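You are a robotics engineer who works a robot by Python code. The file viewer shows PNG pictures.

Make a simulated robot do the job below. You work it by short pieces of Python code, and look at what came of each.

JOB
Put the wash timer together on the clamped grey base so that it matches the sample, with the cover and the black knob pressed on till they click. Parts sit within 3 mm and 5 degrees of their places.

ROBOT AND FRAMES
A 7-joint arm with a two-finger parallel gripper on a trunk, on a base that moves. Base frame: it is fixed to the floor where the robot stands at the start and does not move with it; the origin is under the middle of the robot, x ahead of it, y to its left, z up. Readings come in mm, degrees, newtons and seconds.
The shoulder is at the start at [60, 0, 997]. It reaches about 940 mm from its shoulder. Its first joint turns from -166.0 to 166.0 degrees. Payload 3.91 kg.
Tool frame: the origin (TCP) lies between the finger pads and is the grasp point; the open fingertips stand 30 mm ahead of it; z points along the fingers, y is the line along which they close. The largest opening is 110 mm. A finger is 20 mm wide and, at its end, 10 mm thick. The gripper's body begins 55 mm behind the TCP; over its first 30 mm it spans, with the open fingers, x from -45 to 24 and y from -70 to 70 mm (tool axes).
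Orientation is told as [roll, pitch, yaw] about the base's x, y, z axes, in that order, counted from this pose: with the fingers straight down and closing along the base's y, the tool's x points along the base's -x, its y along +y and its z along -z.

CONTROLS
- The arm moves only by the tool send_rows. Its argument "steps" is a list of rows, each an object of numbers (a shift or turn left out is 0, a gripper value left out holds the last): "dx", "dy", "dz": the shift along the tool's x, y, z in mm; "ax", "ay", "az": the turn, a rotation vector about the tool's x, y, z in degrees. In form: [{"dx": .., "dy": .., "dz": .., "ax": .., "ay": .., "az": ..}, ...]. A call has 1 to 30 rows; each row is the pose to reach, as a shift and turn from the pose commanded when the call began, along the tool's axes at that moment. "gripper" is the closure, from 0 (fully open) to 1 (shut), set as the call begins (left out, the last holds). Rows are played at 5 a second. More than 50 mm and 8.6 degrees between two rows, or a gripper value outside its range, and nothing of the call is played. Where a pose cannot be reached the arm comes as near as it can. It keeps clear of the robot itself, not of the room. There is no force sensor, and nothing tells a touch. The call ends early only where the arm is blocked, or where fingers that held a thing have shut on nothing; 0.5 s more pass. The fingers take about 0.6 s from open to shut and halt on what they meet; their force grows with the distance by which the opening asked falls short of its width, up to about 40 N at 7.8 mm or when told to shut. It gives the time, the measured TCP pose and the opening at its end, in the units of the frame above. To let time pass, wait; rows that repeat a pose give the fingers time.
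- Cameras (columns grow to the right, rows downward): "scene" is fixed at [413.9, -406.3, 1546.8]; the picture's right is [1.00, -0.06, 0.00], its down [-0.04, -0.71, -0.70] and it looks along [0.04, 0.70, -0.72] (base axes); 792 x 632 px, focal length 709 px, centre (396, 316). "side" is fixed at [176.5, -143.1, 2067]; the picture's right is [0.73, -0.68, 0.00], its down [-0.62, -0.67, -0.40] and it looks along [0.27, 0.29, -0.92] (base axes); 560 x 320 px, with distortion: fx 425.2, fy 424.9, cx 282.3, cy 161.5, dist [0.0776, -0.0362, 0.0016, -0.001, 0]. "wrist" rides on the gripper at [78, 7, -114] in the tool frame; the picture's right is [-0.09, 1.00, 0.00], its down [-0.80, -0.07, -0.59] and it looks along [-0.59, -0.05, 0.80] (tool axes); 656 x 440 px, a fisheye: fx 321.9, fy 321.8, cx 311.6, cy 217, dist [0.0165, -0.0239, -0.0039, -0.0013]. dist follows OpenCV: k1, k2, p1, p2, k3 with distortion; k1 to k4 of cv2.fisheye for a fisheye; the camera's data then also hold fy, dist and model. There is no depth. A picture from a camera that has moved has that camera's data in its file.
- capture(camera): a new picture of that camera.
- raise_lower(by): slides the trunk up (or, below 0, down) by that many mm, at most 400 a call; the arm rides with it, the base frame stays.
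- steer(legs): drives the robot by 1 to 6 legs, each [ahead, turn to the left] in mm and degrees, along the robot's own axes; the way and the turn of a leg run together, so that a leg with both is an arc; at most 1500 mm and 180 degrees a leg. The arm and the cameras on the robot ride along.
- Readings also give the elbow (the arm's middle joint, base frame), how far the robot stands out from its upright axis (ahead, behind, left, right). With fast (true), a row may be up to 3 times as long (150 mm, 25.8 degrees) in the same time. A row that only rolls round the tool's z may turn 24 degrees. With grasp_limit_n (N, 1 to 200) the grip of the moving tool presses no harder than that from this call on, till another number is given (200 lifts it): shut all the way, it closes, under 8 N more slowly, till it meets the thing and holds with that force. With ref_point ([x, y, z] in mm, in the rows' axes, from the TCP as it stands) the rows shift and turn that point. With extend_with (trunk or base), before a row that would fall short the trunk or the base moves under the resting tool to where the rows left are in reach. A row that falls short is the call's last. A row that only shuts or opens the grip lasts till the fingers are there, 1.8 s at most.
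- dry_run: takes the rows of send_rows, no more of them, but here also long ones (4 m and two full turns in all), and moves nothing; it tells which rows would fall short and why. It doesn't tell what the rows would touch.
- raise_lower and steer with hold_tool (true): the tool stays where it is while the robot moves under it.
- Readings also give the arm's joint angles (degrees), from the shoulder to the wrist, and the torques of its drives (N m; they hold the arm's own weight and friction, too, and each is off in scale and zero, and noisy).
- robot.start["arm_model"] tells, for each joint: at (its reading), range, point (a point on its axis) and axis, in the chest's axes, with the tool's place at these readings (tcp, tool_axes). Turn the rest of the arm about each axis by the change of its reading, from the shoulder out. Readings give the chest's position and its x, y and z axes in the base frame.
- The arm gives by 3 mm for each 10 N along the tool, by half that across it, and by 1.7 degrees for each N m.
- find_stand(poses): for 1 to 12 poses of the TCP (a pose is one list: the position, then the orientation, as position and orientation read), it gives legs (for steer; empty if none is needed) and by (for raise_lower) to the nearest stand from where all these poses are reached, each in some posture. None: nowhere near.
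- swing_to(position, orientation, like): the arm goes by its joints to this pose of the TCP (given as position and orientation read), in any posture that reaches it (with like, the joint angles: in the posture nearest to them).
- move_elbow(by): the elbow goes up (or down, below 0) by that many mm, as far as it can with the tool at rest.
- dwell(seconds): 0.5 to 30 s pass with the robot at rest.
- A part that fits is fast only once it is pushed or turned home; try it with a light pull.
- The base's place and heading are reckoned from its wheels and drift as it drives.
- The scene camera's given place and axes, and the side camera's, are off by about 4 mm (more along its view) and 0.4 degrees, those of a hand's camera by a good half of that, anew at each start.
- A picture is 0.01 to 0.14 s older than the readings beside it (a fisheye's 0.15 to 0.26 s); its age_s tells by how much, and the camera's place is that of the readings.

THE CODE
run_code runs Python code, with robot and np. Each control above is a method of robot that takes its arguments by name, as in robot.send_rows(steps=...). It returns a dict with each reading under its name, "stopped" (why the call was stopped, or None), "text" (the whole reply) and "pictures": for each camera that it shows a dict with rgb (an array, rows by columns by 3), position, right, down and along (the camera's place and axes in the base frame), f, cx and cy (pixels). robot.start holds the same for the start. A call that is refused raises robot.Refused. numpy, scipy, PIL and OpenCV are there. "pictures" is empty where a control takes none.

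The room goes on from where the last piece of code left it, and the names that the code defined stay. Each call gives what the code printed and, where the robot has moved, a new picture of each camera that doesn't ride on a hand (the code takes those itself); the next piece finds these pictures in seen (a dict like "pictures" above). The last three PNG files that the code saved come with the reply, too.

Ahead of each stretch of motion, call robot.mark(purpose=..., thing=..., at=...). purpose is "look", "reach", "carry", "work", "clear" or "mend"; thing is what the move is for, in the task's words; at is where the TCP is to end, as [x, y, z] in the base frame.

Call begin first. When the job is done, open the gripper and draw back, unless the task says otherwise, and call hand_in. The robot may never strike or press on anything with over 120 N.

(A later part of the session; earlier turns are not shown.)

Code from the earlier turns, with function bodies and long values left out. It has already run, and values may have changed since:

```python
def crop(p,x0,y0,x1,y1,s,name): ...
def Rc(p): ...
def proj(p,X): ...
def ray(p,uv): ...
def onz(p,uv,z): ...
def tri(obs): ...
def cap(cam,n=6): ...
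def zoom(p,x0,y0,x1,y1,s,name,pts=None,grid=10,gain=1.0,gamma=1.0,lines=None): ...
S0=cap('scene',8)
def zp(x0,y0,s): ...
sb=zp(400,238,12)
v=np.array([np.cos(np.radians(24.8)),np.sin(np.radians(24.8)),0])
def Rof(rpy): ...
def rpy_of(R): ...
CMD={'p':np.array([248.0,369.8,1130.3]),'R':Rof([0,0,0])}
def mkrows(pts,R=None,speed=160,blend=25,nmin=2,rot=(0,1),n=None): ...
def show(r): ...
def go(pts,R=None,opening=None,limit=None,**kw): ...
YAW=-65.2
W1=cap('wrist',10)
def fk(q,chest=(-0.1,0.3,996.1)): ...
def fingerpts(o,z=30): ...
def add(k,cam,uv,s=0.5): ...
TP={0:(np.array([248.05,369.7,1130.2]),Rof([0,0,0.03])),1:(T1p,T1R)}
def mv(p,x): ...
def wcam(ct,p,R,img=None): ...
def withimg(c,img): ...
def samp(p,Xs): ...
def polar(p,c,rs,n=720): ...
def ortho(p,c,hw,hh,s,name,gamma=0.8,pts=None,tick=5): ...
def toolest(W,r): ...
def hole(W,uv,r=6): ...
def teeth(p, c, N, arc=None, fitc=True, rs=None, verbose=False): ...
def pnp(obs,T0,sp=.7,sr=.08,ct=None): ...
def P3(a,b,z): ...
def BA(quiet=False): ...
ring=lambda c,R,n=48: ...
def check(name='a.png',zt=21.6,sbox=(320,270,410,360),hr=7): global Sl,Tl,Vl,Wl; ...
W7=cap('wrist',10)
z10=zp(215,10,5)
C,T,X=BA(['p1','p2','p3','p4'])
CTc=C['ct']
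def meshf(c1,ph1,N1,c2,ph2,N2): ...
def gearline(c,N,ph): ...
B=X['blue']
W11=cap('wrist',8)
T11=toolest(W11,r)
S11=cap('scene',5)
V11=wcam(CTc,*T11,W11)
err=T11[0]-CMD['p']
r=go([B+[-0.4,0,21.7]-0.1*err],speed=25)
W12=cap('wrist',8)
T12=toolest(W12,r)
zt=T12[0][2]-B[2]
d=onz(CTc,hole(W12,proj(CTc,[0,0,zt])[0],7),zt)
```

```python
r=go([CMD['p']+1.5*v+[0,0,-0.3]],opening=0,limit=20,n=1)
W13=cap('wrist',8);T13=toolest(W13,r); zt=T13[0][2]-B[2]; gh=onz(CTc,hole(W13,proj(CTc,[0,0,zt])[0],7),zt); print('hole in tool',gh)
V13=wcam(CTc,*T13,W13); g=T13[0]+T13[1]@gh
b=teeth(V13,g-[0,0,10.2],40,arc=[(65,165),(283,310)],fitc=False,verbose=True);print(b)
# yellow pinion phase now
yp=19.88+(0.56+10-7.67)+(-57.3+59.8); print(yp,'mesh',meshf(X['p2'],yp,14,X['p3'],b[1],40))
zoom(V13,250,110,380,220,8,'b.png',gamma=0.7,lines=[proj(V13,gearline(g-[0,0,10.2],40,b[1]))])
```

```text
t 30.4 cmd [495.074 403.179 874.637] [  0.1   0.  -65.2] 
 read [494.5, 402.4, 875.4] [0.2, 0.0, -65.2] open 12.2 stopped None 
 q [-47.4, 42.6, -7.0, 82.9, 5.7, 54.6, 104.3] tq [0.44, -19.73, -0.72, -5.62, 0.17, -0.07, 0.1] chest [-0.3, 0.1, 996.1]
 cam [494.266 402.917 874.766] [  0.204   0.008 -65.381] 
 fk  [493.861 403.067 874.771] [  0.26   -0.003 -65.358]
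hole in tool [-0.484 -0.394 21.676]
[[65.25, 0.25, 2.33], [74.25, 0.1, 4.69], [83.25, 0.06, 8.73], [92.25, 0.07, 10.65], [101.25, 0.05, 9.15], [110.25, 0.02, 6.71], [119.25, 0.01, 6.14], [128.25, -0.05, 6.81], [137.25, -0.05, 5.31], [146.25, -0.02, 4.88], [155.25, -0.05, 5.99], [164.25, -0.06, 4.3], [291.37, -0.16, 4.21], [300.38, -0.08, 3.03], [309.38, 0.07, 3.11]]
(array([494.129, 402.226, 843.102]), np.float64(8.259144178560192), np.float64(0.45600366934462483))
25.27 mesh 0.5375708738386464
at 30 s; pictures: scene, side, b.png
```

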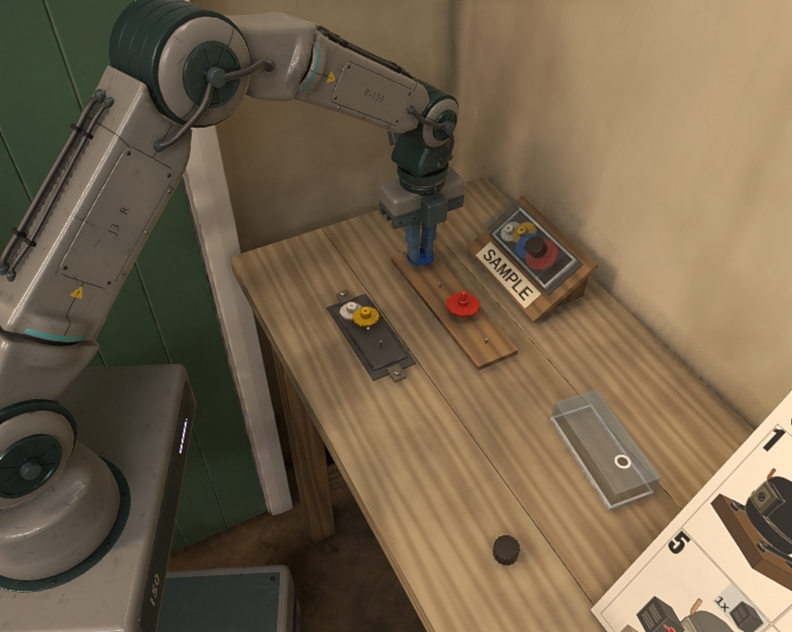

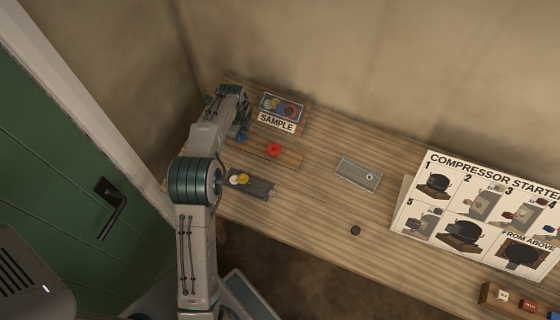

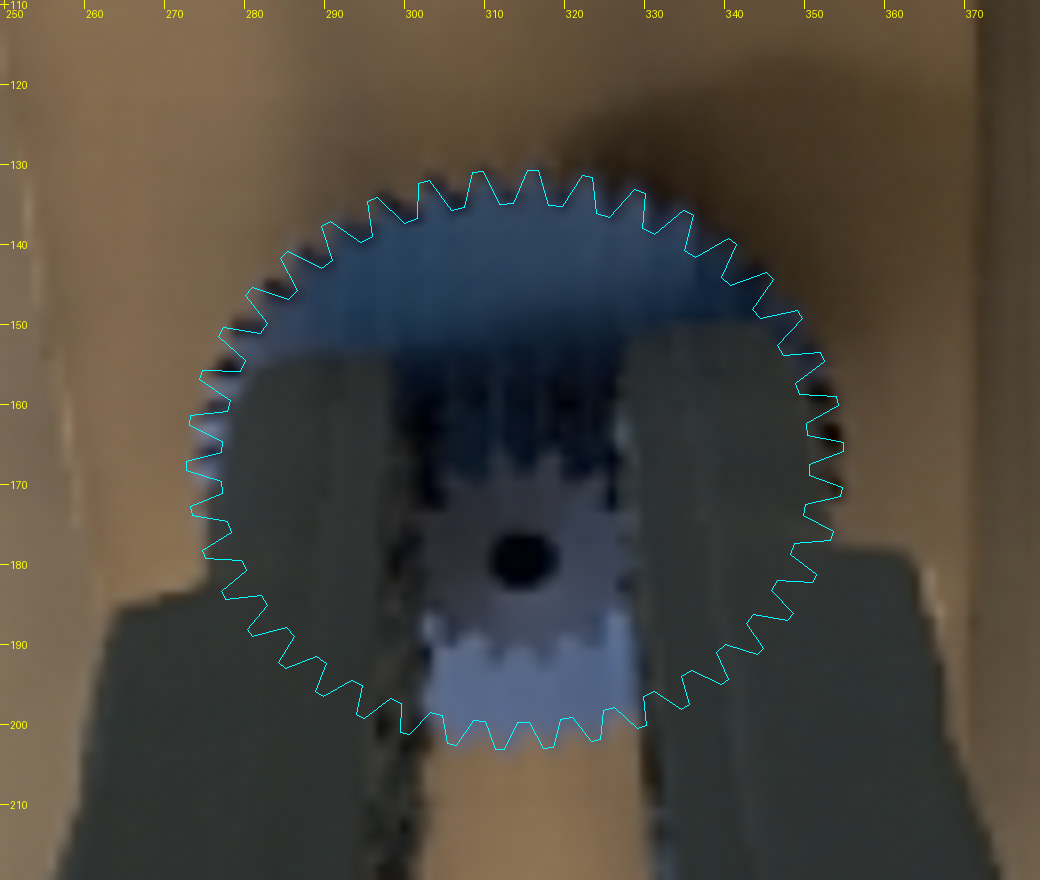

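```python
Rn=Rof([0.3,0,YAW-0.3]); zs=T13[0][2]-2; tgt=np.r_[(X['p3']-Rn@gh)[:2]+[-0.3,0],zs+19.5]; print(tgt)
robot.mark(purpose='carry',thing='blue gear',at=[float(tgt[0]),float(tgt[1]),float(zs)])
r=go([np.r_[CMD['p'][:2]-[.6,.3],915],np.r_[tgt[:2],916],tgt],Rn,blend=17,speed=125)
r=robot.dwell(seconds=0.5); show(r)
W14=cap('wrist',10);T14=toolest(W14,r);S14=cap('scene',6)
V14=wcam(CTc,*T14,W14)
zoom(V14,215,0,410,255,5,'b.png',gamma=0.7,pts=proj(V14,list(X.values())))
zoom(S14,325,280,405,360,12,'c.png',gamma=0.7)
```

```text
[411.146 260.437 892.479]
t 33.2 cmd [411.146 260.437 892.479] [  0.3   0.  -65.5] 
 read [410.4, 261.4, 892.4] [0.1, 0.0, -65.2] open 11.9 stopped None 
 q [-43.9, 22.2, -8.7, 116.6, 4.9, 41.5, 97.5] tq [0.12, -16.58, -0.83, -5.35, 0.11, 0.17, 0.16] chest [-0.0, 0.4, 996.1]
t 33.7 cmd [411.146 260.437 892.479] [  0.3   0.  -65.5] 
 read [410.0, 261.4, 892.9] [0.1, 0.0, -65.2] open 11.9 stopped None 
 q [-43.9, 22.1, -8.7, 116.6, 4.9, 41.5, 97.6] tq [0.38, -15.86, -0.68, -5.8, 0.02, 0.13, 0.1] chest [-0.1, 0.3, 996.1]
 cam [409.996 259.462 893.461] [  0.094   0.02  -65.351] 
 fk  [411.125 260.823 892.637] [  0.133   0.016 -65.442]
at 34 s; pictures: scene, side, b.png, c.png
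```

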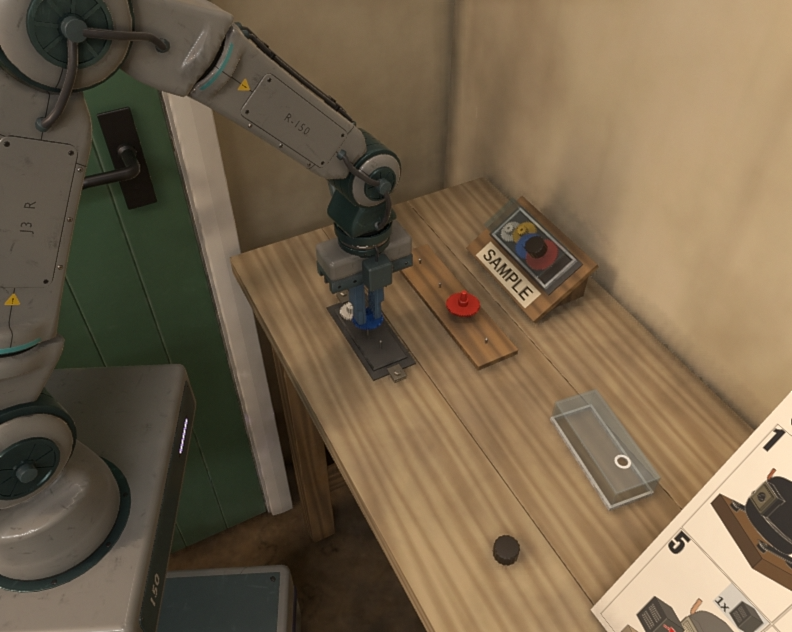

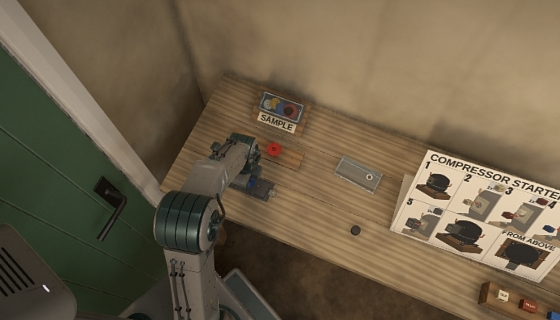

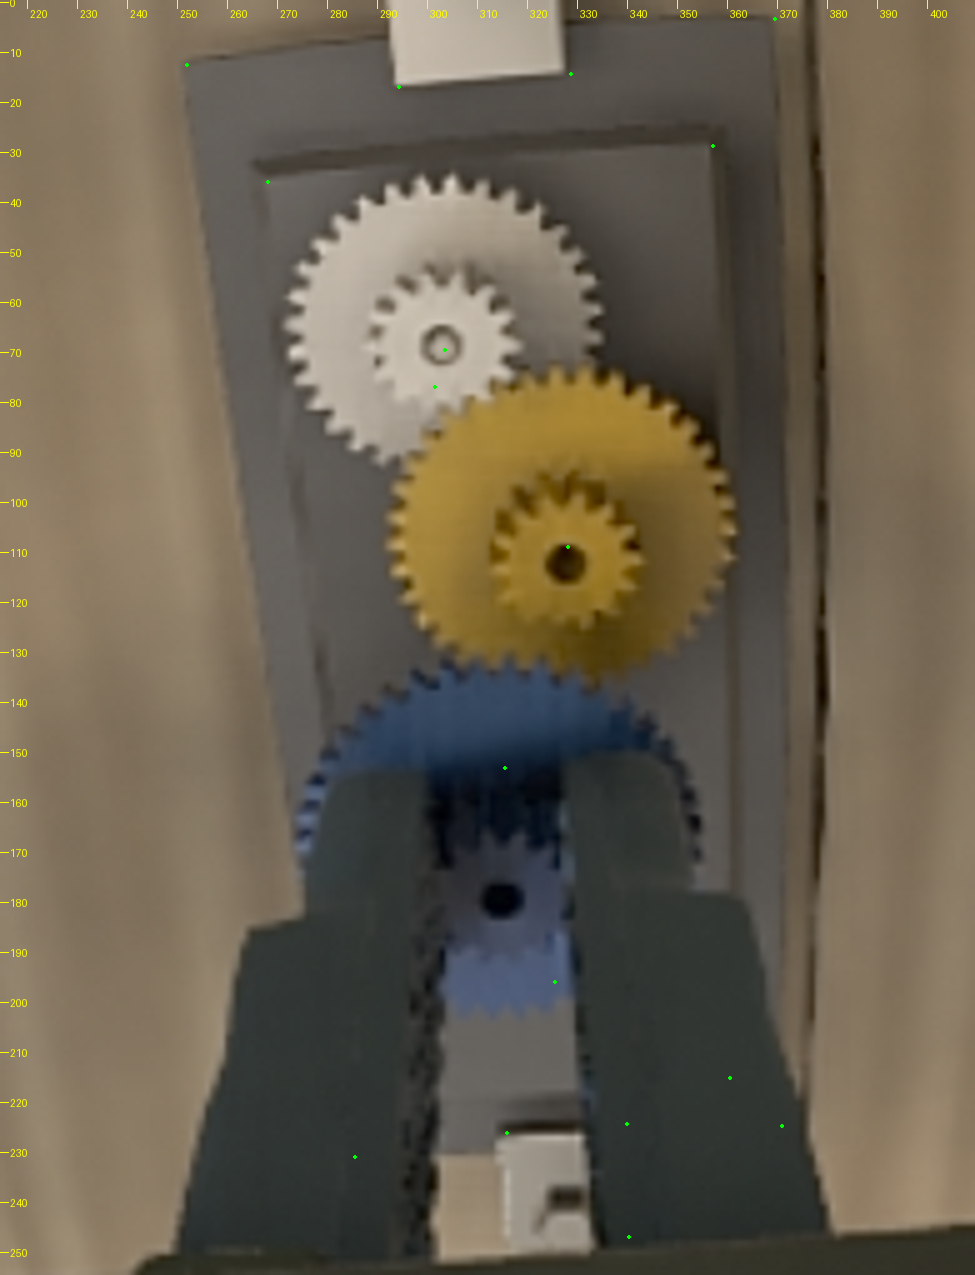

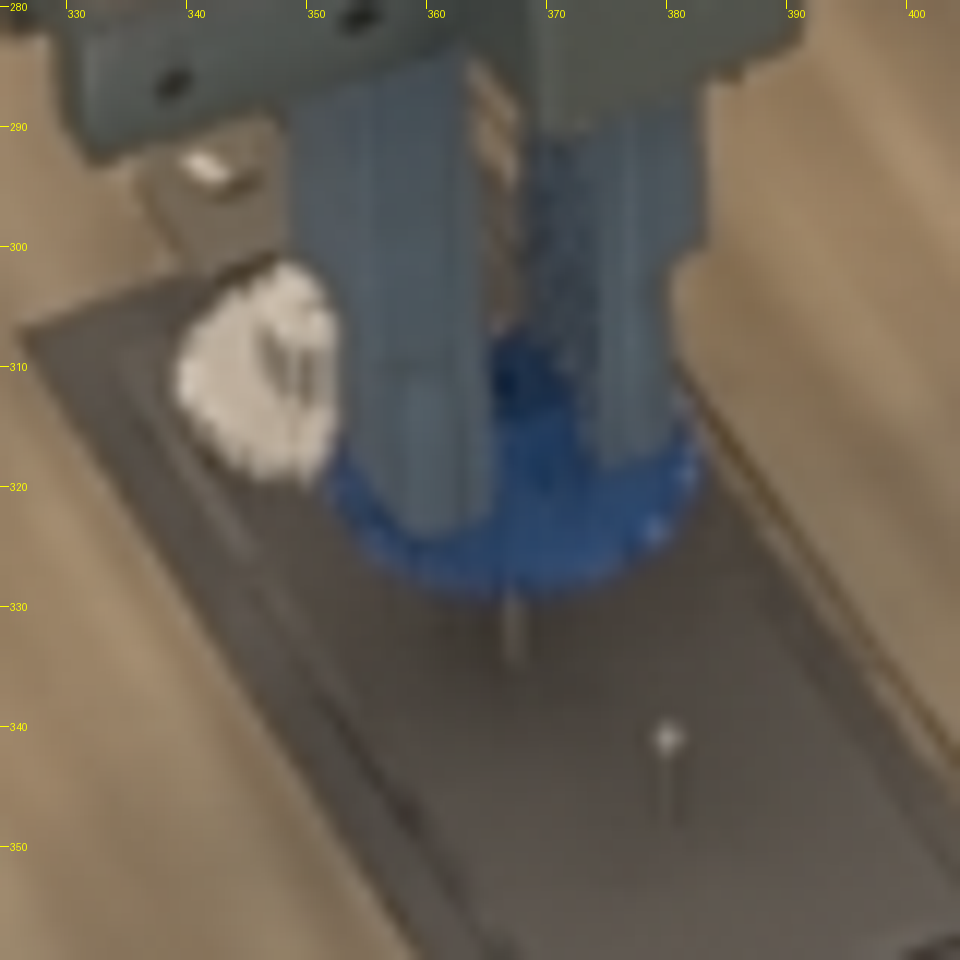

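```python
z14=zp(215,0,5)
for k,xy in dict(bNW=(184,61),n3=(565,73),n4=(395,85),s1=(498,1137)).items(): add(k,14,z14(*xy),.35)
TP[14]=T14
add('wt',10,z10(399,535),.3);add('wt',14,z14(442,345),.3);add('wt','S',zp(320,282,9)(284,212),.3)
add('yt',14,hole(W14,z14(566,564),6),.2);add('yt','S',zp(320,282,9)(409,259),.3)
C,T,X=BA(['p1','p2','p3','p4','wt','yt']); CTc=C['ct']; Sc=C['S']; Dc=C['D']; V14=withimg(C[14],W14)
h=hole(W14,(314.5,179.5),7);gh=onz(CTc,h,zt); g=T[14][0]+T[14][1]@gh
print(T[14][0],gh,'gear',g,'pin-gear',X['p3']-g)
a=teeth(V14,X['yt'],14,arc=[(-10,190)],fitc=False);b=teeth(V14,g-[0,0,10.2],40,arc=[(70,175),(283,310)],fitc=False);print(a,b)
print(teeth(V14,X['yt']-[0,0,10.2],36,arc=[(-20,250)]),teeth(V14,X['wt']-[0,0,10.2],32,arc=[(20,270)]))
print('mesh',meshf(X['p2'],a[1],14,X['p3'],b[1],40))
zoom(V14,265,65,370,210,8,'a.png',gamma=0.7,lines=[proj(V14,gearline(X['yt'],14,a[1])),proj(V14,gearline(g-[0,0,10.2],40,b[1]))])
```

```text
rms 0.4632958443879777
[[-2.713  2.52  -2.957 -0.099 -0.111  0.02 ]
 [-0.453 -1.363  0.672 -0.194  0.06  -0.048]
 [-1.421 -2.146  0.847  0.026 -0.041 -0.242]] 0.7338265834863144 
 sd [0.426 0.322 0.544 0.102 0.091 0.095]
[0, 1, 2, 3, 5, 6, 7, 10, 14] [[ 0.003 -0.016  0.066 -0.003 -0.003 -0.004]
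 [ 0.743  0.108  2.056 -0.009 -0.003  0.01 ]
 [ 1.137  0.083 -0.149  0.009 -0.024 -0.053]
 [-0.154 -0.463 -0.158  0.002 -0.001  0.015]
 [ 2.386  1.526 -0.277 -0.008  0.007  0.031]
 [-0.041  0.083 -0.041  0.001 -0.     0.007]
 [-0.231  0.075  0.024  0.003  0.007  0.002]
 [-0.433 -0.178  0.07  -0.006  0.008 -0.002]
 [ 0.36   0.017 -0.093  0.001 -0.007  0.009]]
p1 [389.1 302.5 840.6] uv 111.4 480.1 [0.3 0.4 0.7]
p2 [408.6 286.7 840.6] uv 88.8 491.1 [0.3 0.4 0.7]
p3 [411.3 259.9 840.8] uv 63.4 482.4 [0.3 0.4 0.7]
p4 [427.1 234.6 840.5] uv 33.8 486.1 [0.4 0.5 0.7]
wt [389.1 303.1 841.4] uv 112.0 480.3 [0.3 0.3 0.7]
yt [408.5 286.6 846.8] uv 88.8 491.0 [0.3 0.3 0.7]
[410.734 260.579 892.906] [-0.154 -0.581 21.676] gear [410.308 260.218 871.229] pin-gear [  0.983  -0.355 -30.424]
(array([408.509, 286.594, 846.788]), np.float64(24.77317651217607), np.float64(0.14690791578810505)) (array([410.308, 260.218, 861.029]), np.float64(8.28501744482791), np.float64(1.1050826372580278))
(array([408.545, 286.614, 836.588]), np.float64(3.08504636214381), np.float64(0.20673772415233665)) (array([389.196, 303.031, 831.2  ]), np.float64(5.585669162677881), np.float64(0.07303598824705641))
mesh 0.5180335908269917
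at 34 s; pictures: a.png
```

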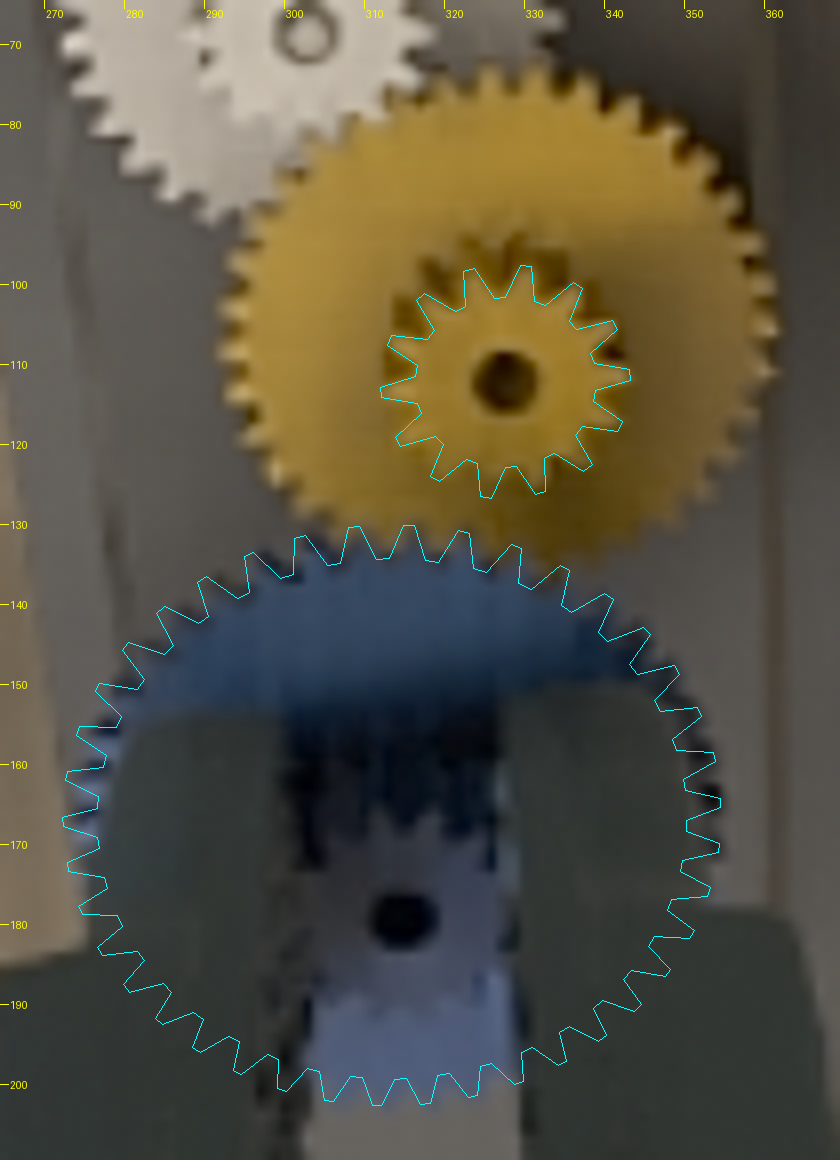

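```python
r=go([CMD['p']+[0.45,-0.3,-2.5],CMD['p']+[0.45,-0.3,-10]],speed=16,blend=2)
check(zt=zt,sbox=(325,280,415,370))
d=onz(CTc,hole(Wl,h,7),zt)
if abs(Tl[0][2]-CMD['p'][2])<1.2 and np.linalg.norm(d-gh)<0.5:
    r=go([np.r_[CMD['p'][:2],zs-1.8]],speed=20)
    check(zt=zt,sbox=(325,280,415,370))
print(zs)
```

```text
t 35.0 cmd [411.596 260.137 882.479] [  0.3   0.  -65.5] 
 read [411.9, 260.8, 882.1] [0.2, 0.0, -65.2] open 11.9 stopped None 
 q [-43.7, 23.0, -8.5, 117.1, 5.1, 40.1, 97.3] tq [0.21, -15.37, -1.16, -5.13, -0.06, 0.54, 0.15] chest [0.1, 0.4, 996.0]
 cam [411.644 259.83  883.129] [  0.148   0.039 -65.378] 
 fk  [410.993 260.437 883.416] [  0.139   0.006 -65.337]
 T [411.512 260.356 882.882] hole in tool [-0.289 -0.523 21.676]
t 36.1 cmd [411.596 260.137 871.179] [  0.3   0.  -65.5] 
 read [412.1, 260.3, 874.7] [0.2, 0.1, -65.2] open 11.9 stopped None 
 q [-43.4, 24.2, -8.3, 117.5, 5.6, 38.5, 96.8] tq [1.34, -13.9, -1.92, -4.29, -0.19, 0.34, 0.06] chest [-0.2, 0.4, 996.1]
 cam [411.464 259.991 873.242] [  0.146   0.177 -65.348] 
 fk  [411.095 260.182 872.62 ] [  0.135   0.126 -65.364]
 T [411.553 260.158 873.521] hole in tool [-0.271 -0.618 21.676]
872.9790208233056
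at 36 s; pictures: scene, side, a.png, b.png
```

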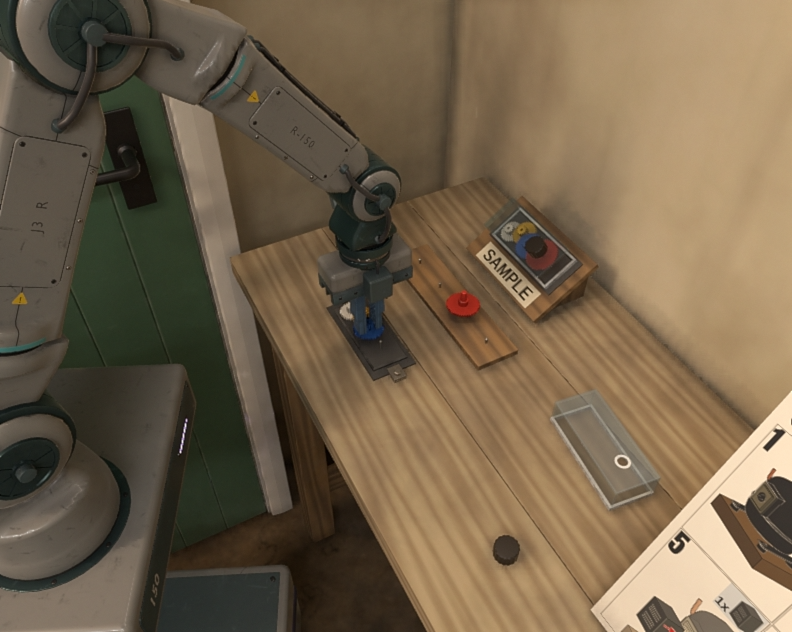

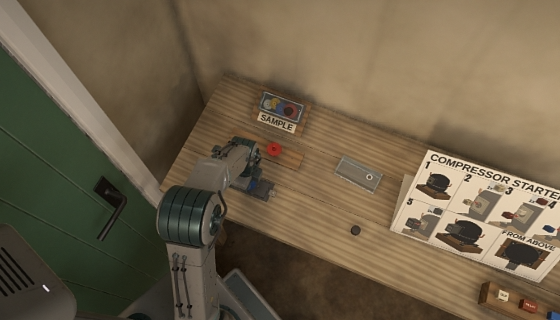

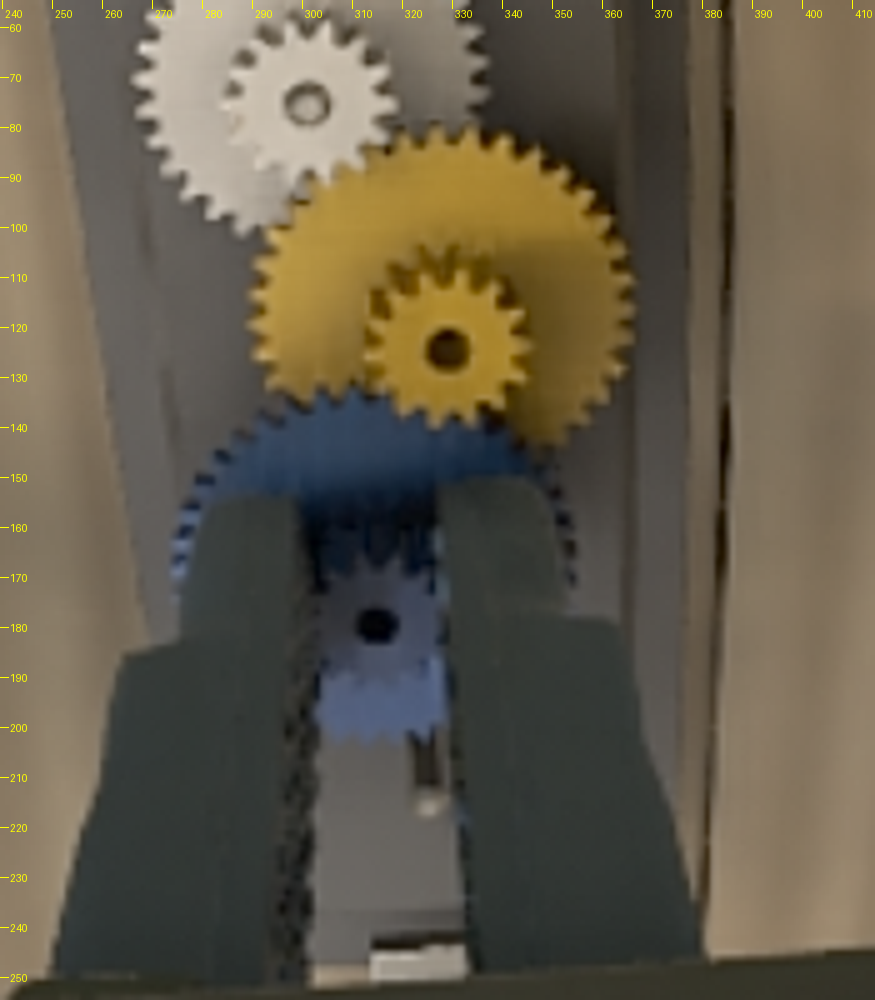

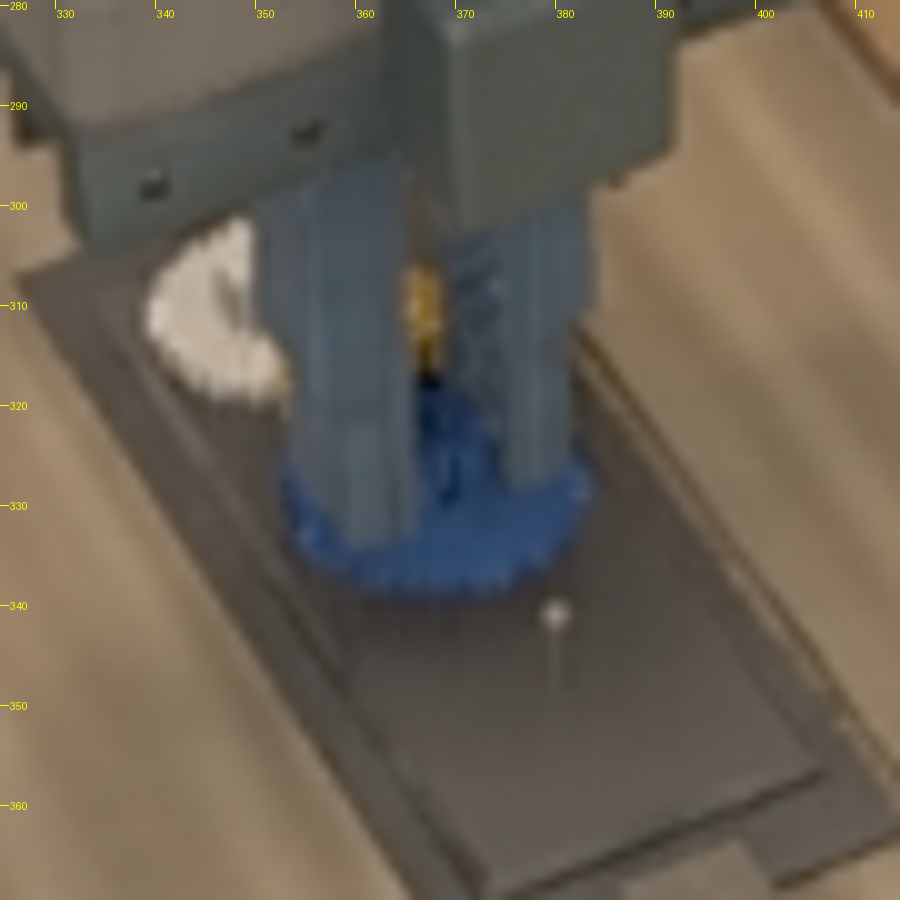

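```python
V1=withimg(C[1],W1);V7=withimg(C[7],W7)
o=[]
for V,arc in((V7,[(140,450)]),(V1,None)):
    t=teeth(V,np.r_[X['red'][:2],848],46,arc=arc);print(t);o.append((V,proj(V,t[0])[0]))
RW=tri(o+[(Sc,sb(756,790))]);print(RW,X['red']);RW=RW[0]
def rl(p,c,L): return [proj(p,np.r_[ring(np.r_[c[:2],z],R),ring(np.r_[c[:2],z],R)[:1]]) for R,z in L]
L=[(7,RW[2]),(7,RW[2]+7),(4,RW[2]+10),(4,869)]
zoom(V1,295,190,340,240,20,'a.png',gamma=0.7,lines=rl(V1,RW,L))
zoom(S0,445,283,482,320,24,'b.png',gamma=0.7,lines=rl(Sc,RW,L))
zoom(V7,275,25,325,75,18,'c.png',gamma=0.7,lines=rl(V7,RW,L))
```

```text
(array([544.644, 291.126, 848.   ]), np.float64(7.407094362340514), np.float64(0.0656807166822256))
(array([544.885, 290.878, 848.   ]), np.float64(7.403528431383509), np.float64(0.28463806898613675))
(array([544.632, 291.203, 848.5  ]), [array([-0., -0.]), array([-0.2, -0. ]), array([ 0.1, -0.1])]) [544.4   291.113 870.923]
at 36 s; pictures: a.png, b.png, c.png
```

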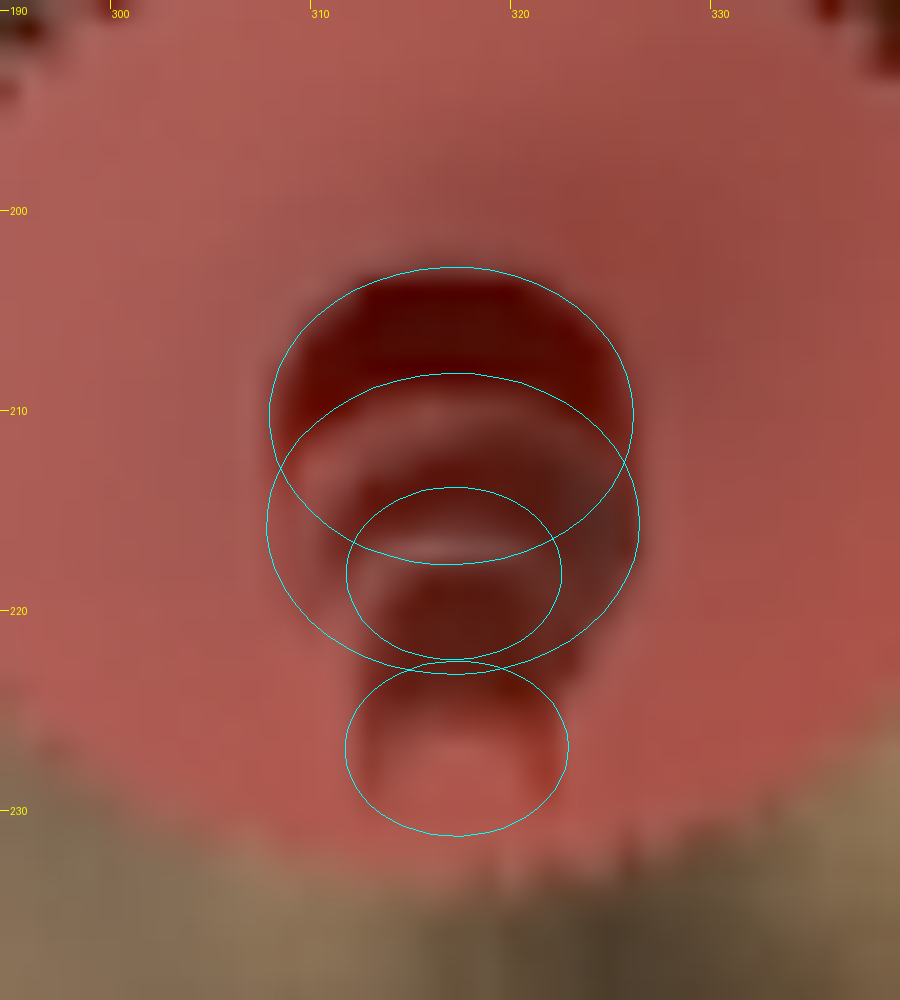

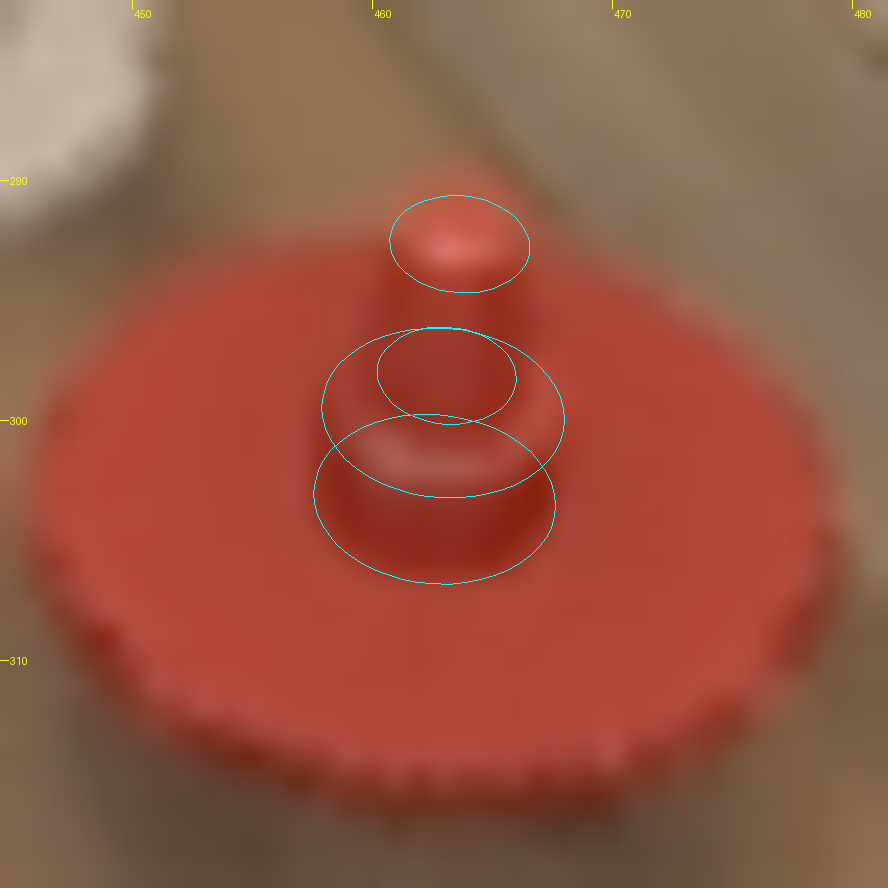

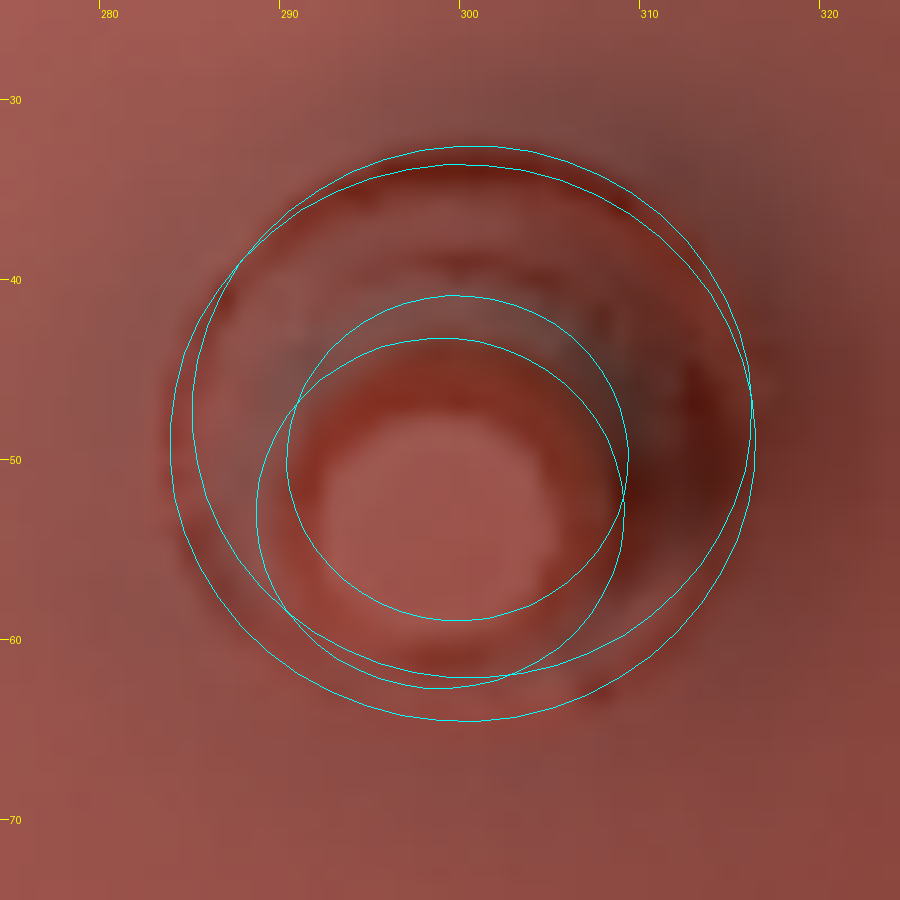

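```python
robot.mark(purpose='clear',thing='blue gear',at=[411.5,260.1,900])
r=go([CMD['p']+[0,0,1.6]],opening=26,n=1)
robot.mark(purpose='reach',thing='red gear',at=[float(RW[0]),float(RW[1]),879.8])
r=go([np.r_[CMD['p'][:2],918],np.r_[RW[:2],927],np.r_[RW[:2],893]],Rof([0.1,0,YAW]),blend=22,speed=130)
W15=cap('wrist',8);T15=toolest(W15,r);S15=cap('scene',5);V15=wcam(CTc,*T15,W15)
zoom(S15,320,282,425,388,9,'c.png',gamma=0.8)
err=T15[0]-CMD['p'];print('err',err)
assert np.abs(err).max()<3
r=go([RW+[-0.2,0,31.4]-0.2*err],speed=25)
W16=cap('wrist',8);T16=toolest(W16,r);V16=wcam(CTc,*T16,W16)
t=teeth(V16,RW,46,arc=[(45,185),(268,322)]);print(t,'in tool',T16[1].T@(t[0]-T16[0]))
zoom(V16,0,0,656,300,2.2,'a.png',grid=50,gamma=0.8)
zoom(W16,250,110,380,220,8,'b.png',gamma=0.8,lines=[proj(V16,gearline(t[0],46,t[1]))])
```

```text
t 36.8 cmd [411.596 260.137 872.779] [  0.3   0.  -65.5] 
 read [412.2, 259.8, 874.5] [0.2, 0.1, -65.2] open 26.0 stopped None 
 q [-43.4, 24.2, -8.3, 117.5, 5.6, 38.5, 96.8] tq [-0.16, -15.38, -0.97, -5.14, 0.0, 0.09, 0.09] chest [-0.1, 0.3, 996.0]
t 39.5 cmd [544.632 291.203 893.   ] [  0.1   0.  -65.2] 
 read [546.6, 291.2, 892.5] [0.2, 0.1, -65.2] open 26.0 stopped None 
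 q [-36.9, 37.7, -8.8, 89.0, 6.8, 53.6, 91.2] tq [0.11, -21.03, -1.14, -6.16, 0.1, 0.02, 0.15] chest [-0.0, 0.2, 996.1]
 cam [544.307 289.513 892.525] [  0.239   0.108 -65.413] 
 fk  [545.303 290.742 892.647] [  0.208   0.128 -65.315]
err [ 0.772 -0.718 -0.442]
t 40.7 cmd [544.277 291.347 879.989] [  0.1   0.  -65.2] 
 read [544.4, 290.5, 879.2] [0.2, 0.1, -65.2] open 26.0 stopped None 
 q [-36.9, 38.6, -8.6, 89.7, 7.0, 52.0, 91.2] tq [0.58, -21.03, -1.13, -6.25, 0.05, 0.19, 0.08] chest [-0.1, 0.3, 996.1]
 cam [544.695 291.222 879.494] [  0.192   0.134 -65.416] 
 fk  [543.879 291.682 880.03 ] [  0.204   0.186 -65.347]
(array([544.569, 290.748, 848.5  ]), np.float64(7.490712115541975), np.float64(0.5192059335170536)) in tool [-0.529 -0.047 31.074]
at 41 s; pictures: scene, side, c.png, a.png, b.png
```

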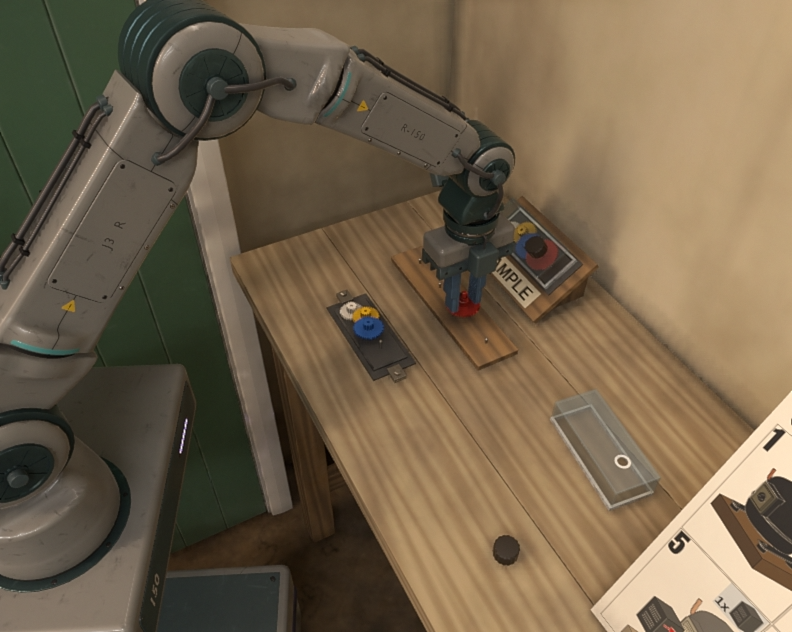

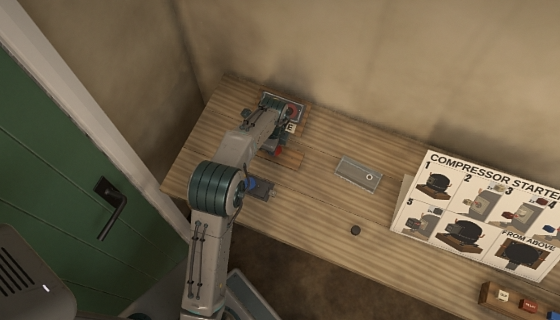

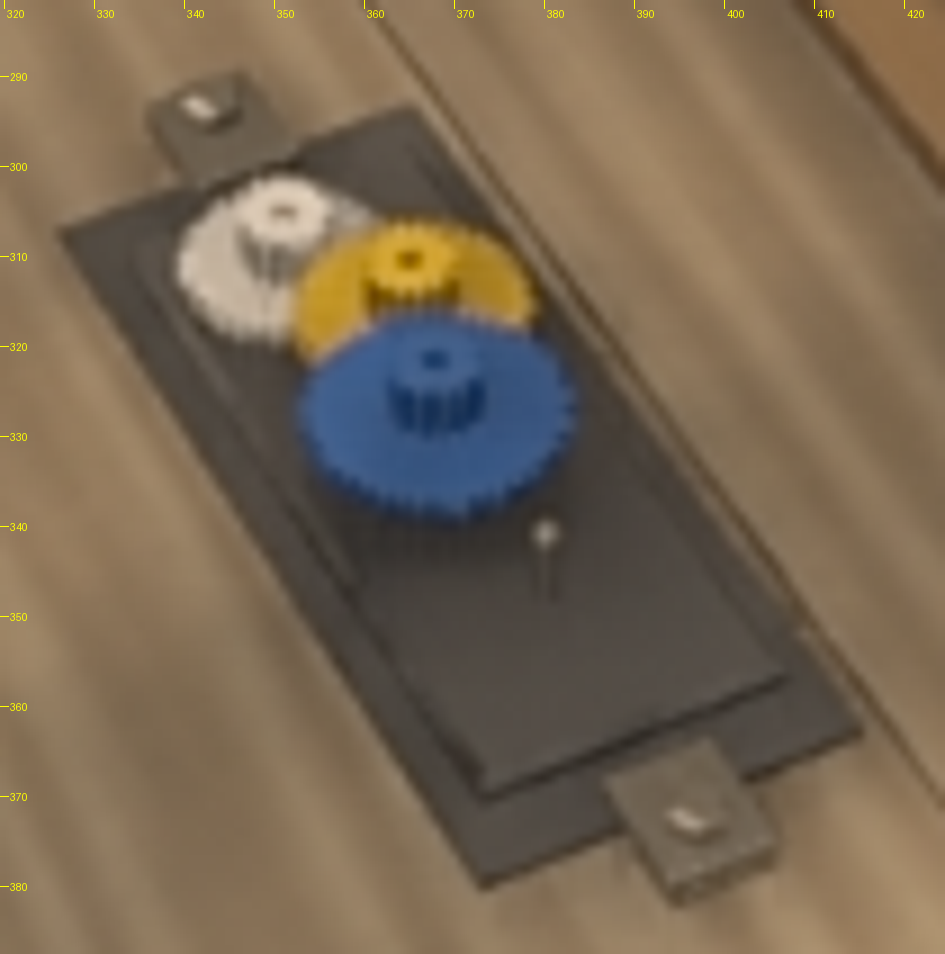

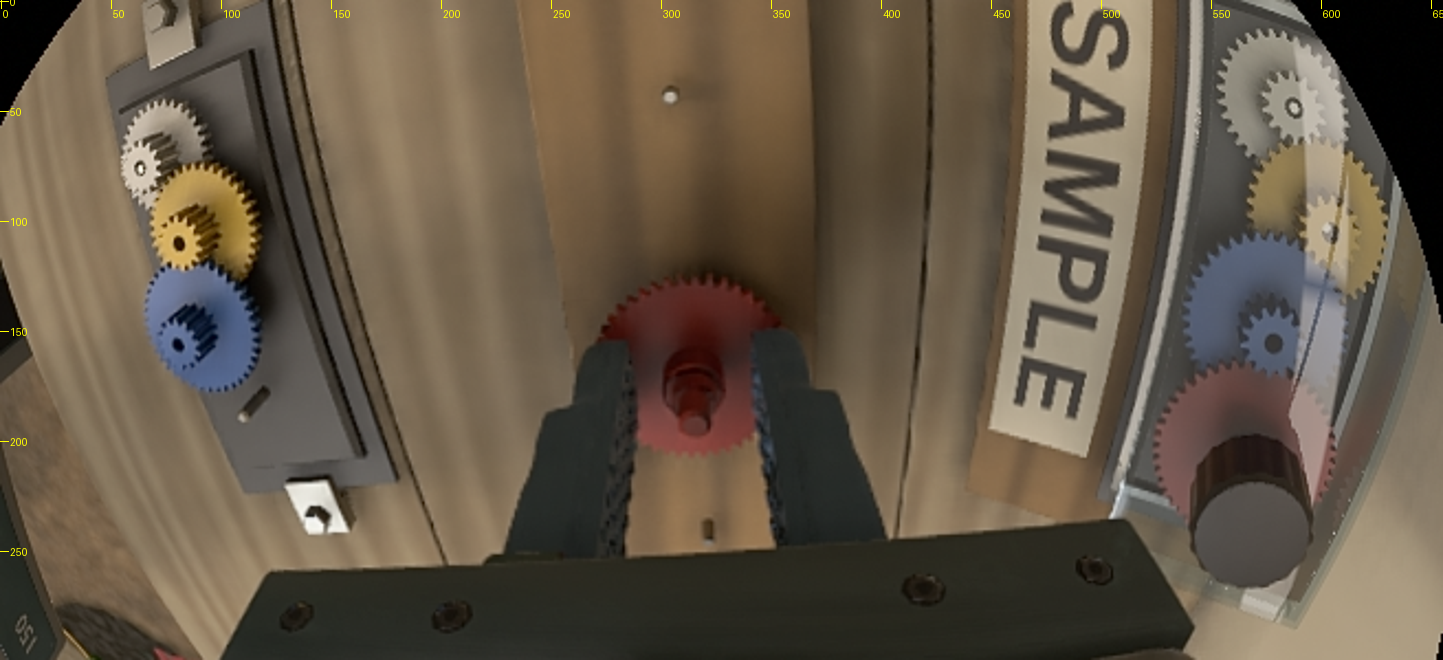

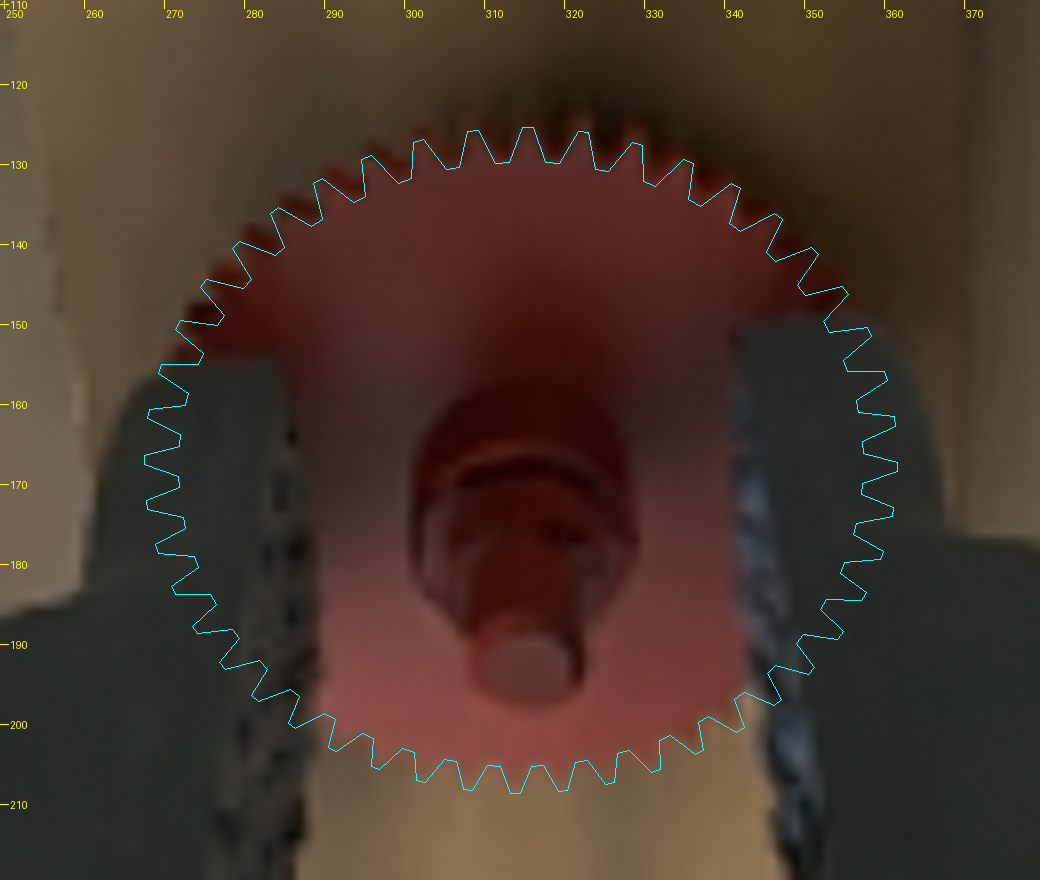

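```python
r=go([CMD['p']],opening=0,limit=20,n=1)
W17=cap('wrist',8);T17=toolest(W17,r);V17=wcam(CTc,*T17,W17)
t=teeth(V17,RW,46,arc=[(0,215),(283,308)]);gh=T17[1].T@(t[0]-T17[0]);print(t,'in tool',gh)
bp=20.55+(8.27-9-0.43); print(bp,'mesh',meshf(X['p3'],bp,14,X['p4'],t[1],46))
zoom(W17,250,110,380,220,8,'b.png',gamma=0.7,lines=[proj(V17,gearline(t[0],46,t[1]))],pts=proj(V17,ring(t[0]+[0,0,22.4],2.5,12)))
```

```text
t 41.8 cmd [544.277 291.347 879.989] [  0.1   0.  -65.2] 
 read [544.3, 290.7, 879.2] [0.2, 0.0, -65.2] open 12.9 stopped None 
 q [-37.0, 38.7, -8.7, 89.7, 6.9, 52.0, 91.2] tq [-0.3, -20.55, -1.46, -6.48, 0.03, 0.13, 0.11] chest [-0.1, 0.3, 996.1]
 cam [544.648 291.393 879.566] [  0.147   0.086 -65.421] 
 fk  [543.804 291.389 879.112] [  0.121   0.025 -65.264]
(array([544.287, 290.851, 848.5  ]), np.float64(6.793708763056213), np.float64(0.2190326824463502)) in tool [-0.316 -0.18  30.792]
19.39 mesh 0.27329536907085483
at 42 s; pictures: scene, side, b.png
```

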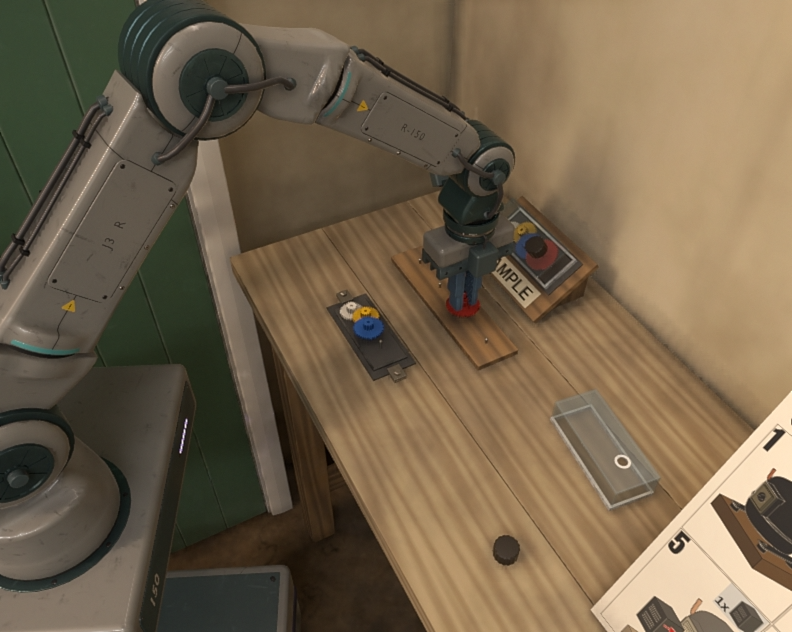

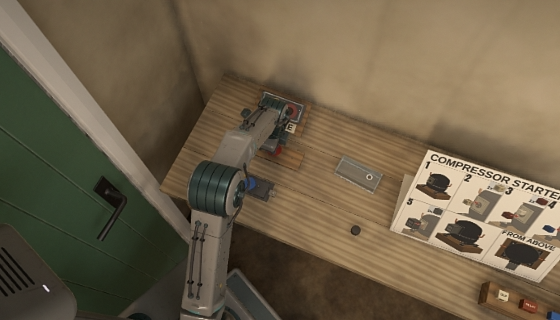

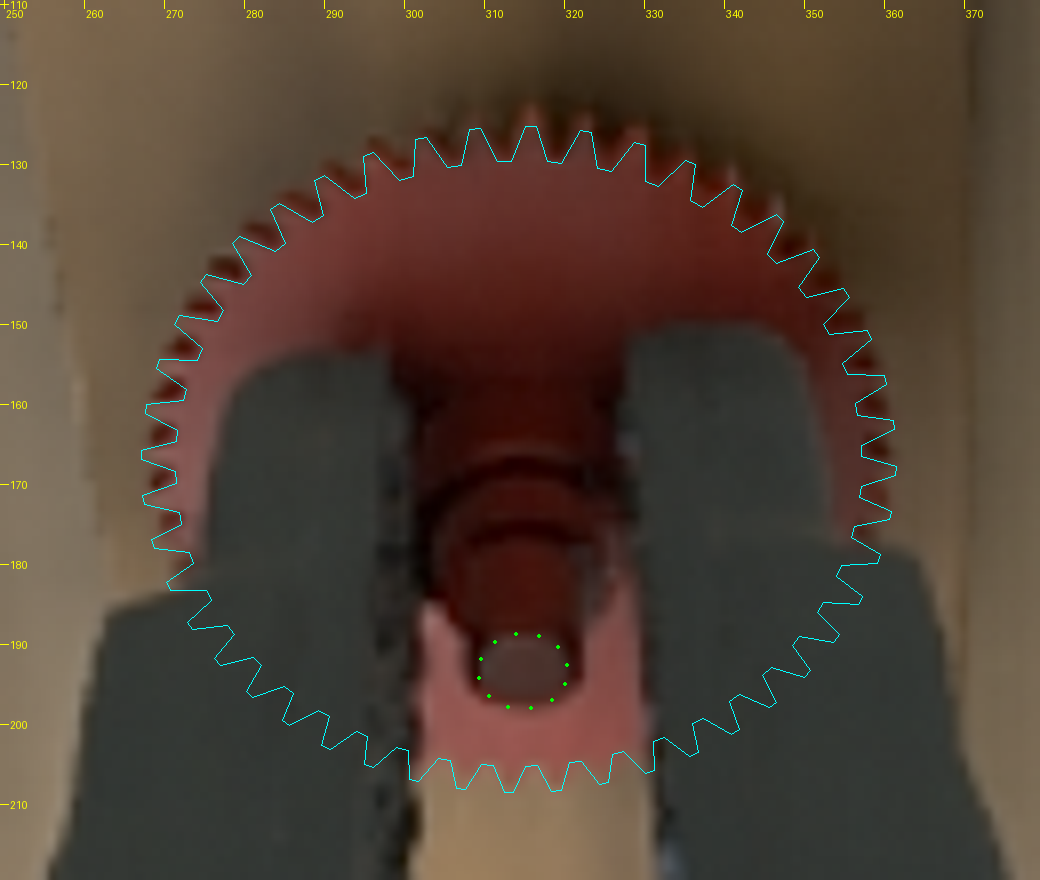

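```python
Rn=Rof([0.2,0.05,YAW+1.7]); zs=T17[0][2]-1.9; tgt=np.r_[(X['p4']-Rn@gh)[:2]+[0.2,-0.2],zs+19.5]; print(tgt)
robot.mark(purpose='carry',thing='red gear',at=[float(tgt[0]),float(tgt[1]),float(zs)])
r=go([np.r_[CMD['p'][:2],918],np.r_[tgt[:2],919],tgt],Rn,blend=17,speed=115)
r=robot.dwell(seconds=0.5); show(r)
W18=cap('wrist',10);T18=toolest(W18,r);S18=cap('scene',6)
V18=wcam(CTc,*T18,W18)
zoom(V18,215,0,410,255,5,'b.png',gamma=0.7,pts=proj(V18,list(X.values())))
zoom(S18,335,285,415,365,12,'c.png',gamma=0.7)
```

```text
[427.264 234.701 896.893]
t 44.5 cmd [427.264 234.701 896.893] [  0.2    0.05 -63.5 ] 
 read [426.6, 236.0, 895.3] [0.3, 0.0, -63.8] open 12.5 stopped None 
 q [-40.4, 21.6, -9.1, 116.8, 5.1, 41.6, 91.9] tq [0.33, -16.2, -0.77, -5.69, 0.11, 0.02, 0.08] chest [-0.2, 0.2, 996.1]
t 45.0 cmd [427.264 234.701 896.893] [  0.2    0.05 -63.5 ] 
 read [426.7, 236.1, 895.4] [0.3, 0.0, -63.8] open 12.5 stopped None 
 q [-40.4, 21.6, -9.1, 116.8, 5.1, 41.6, 91.9] tq [0.24, -15.61, -0.83, -5.68, 0.06, 0.19, 0.11] chest [-0.0, 0.3, 996.1]
 cam [426.61  235.95  894.749] [  0.341   0.082 -63.771] 
 fk  [427.055 236.277 895.647] [  0.351   0.089 -63.774]
at 45 s; pictures: scene, side, b.png, c.png
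```

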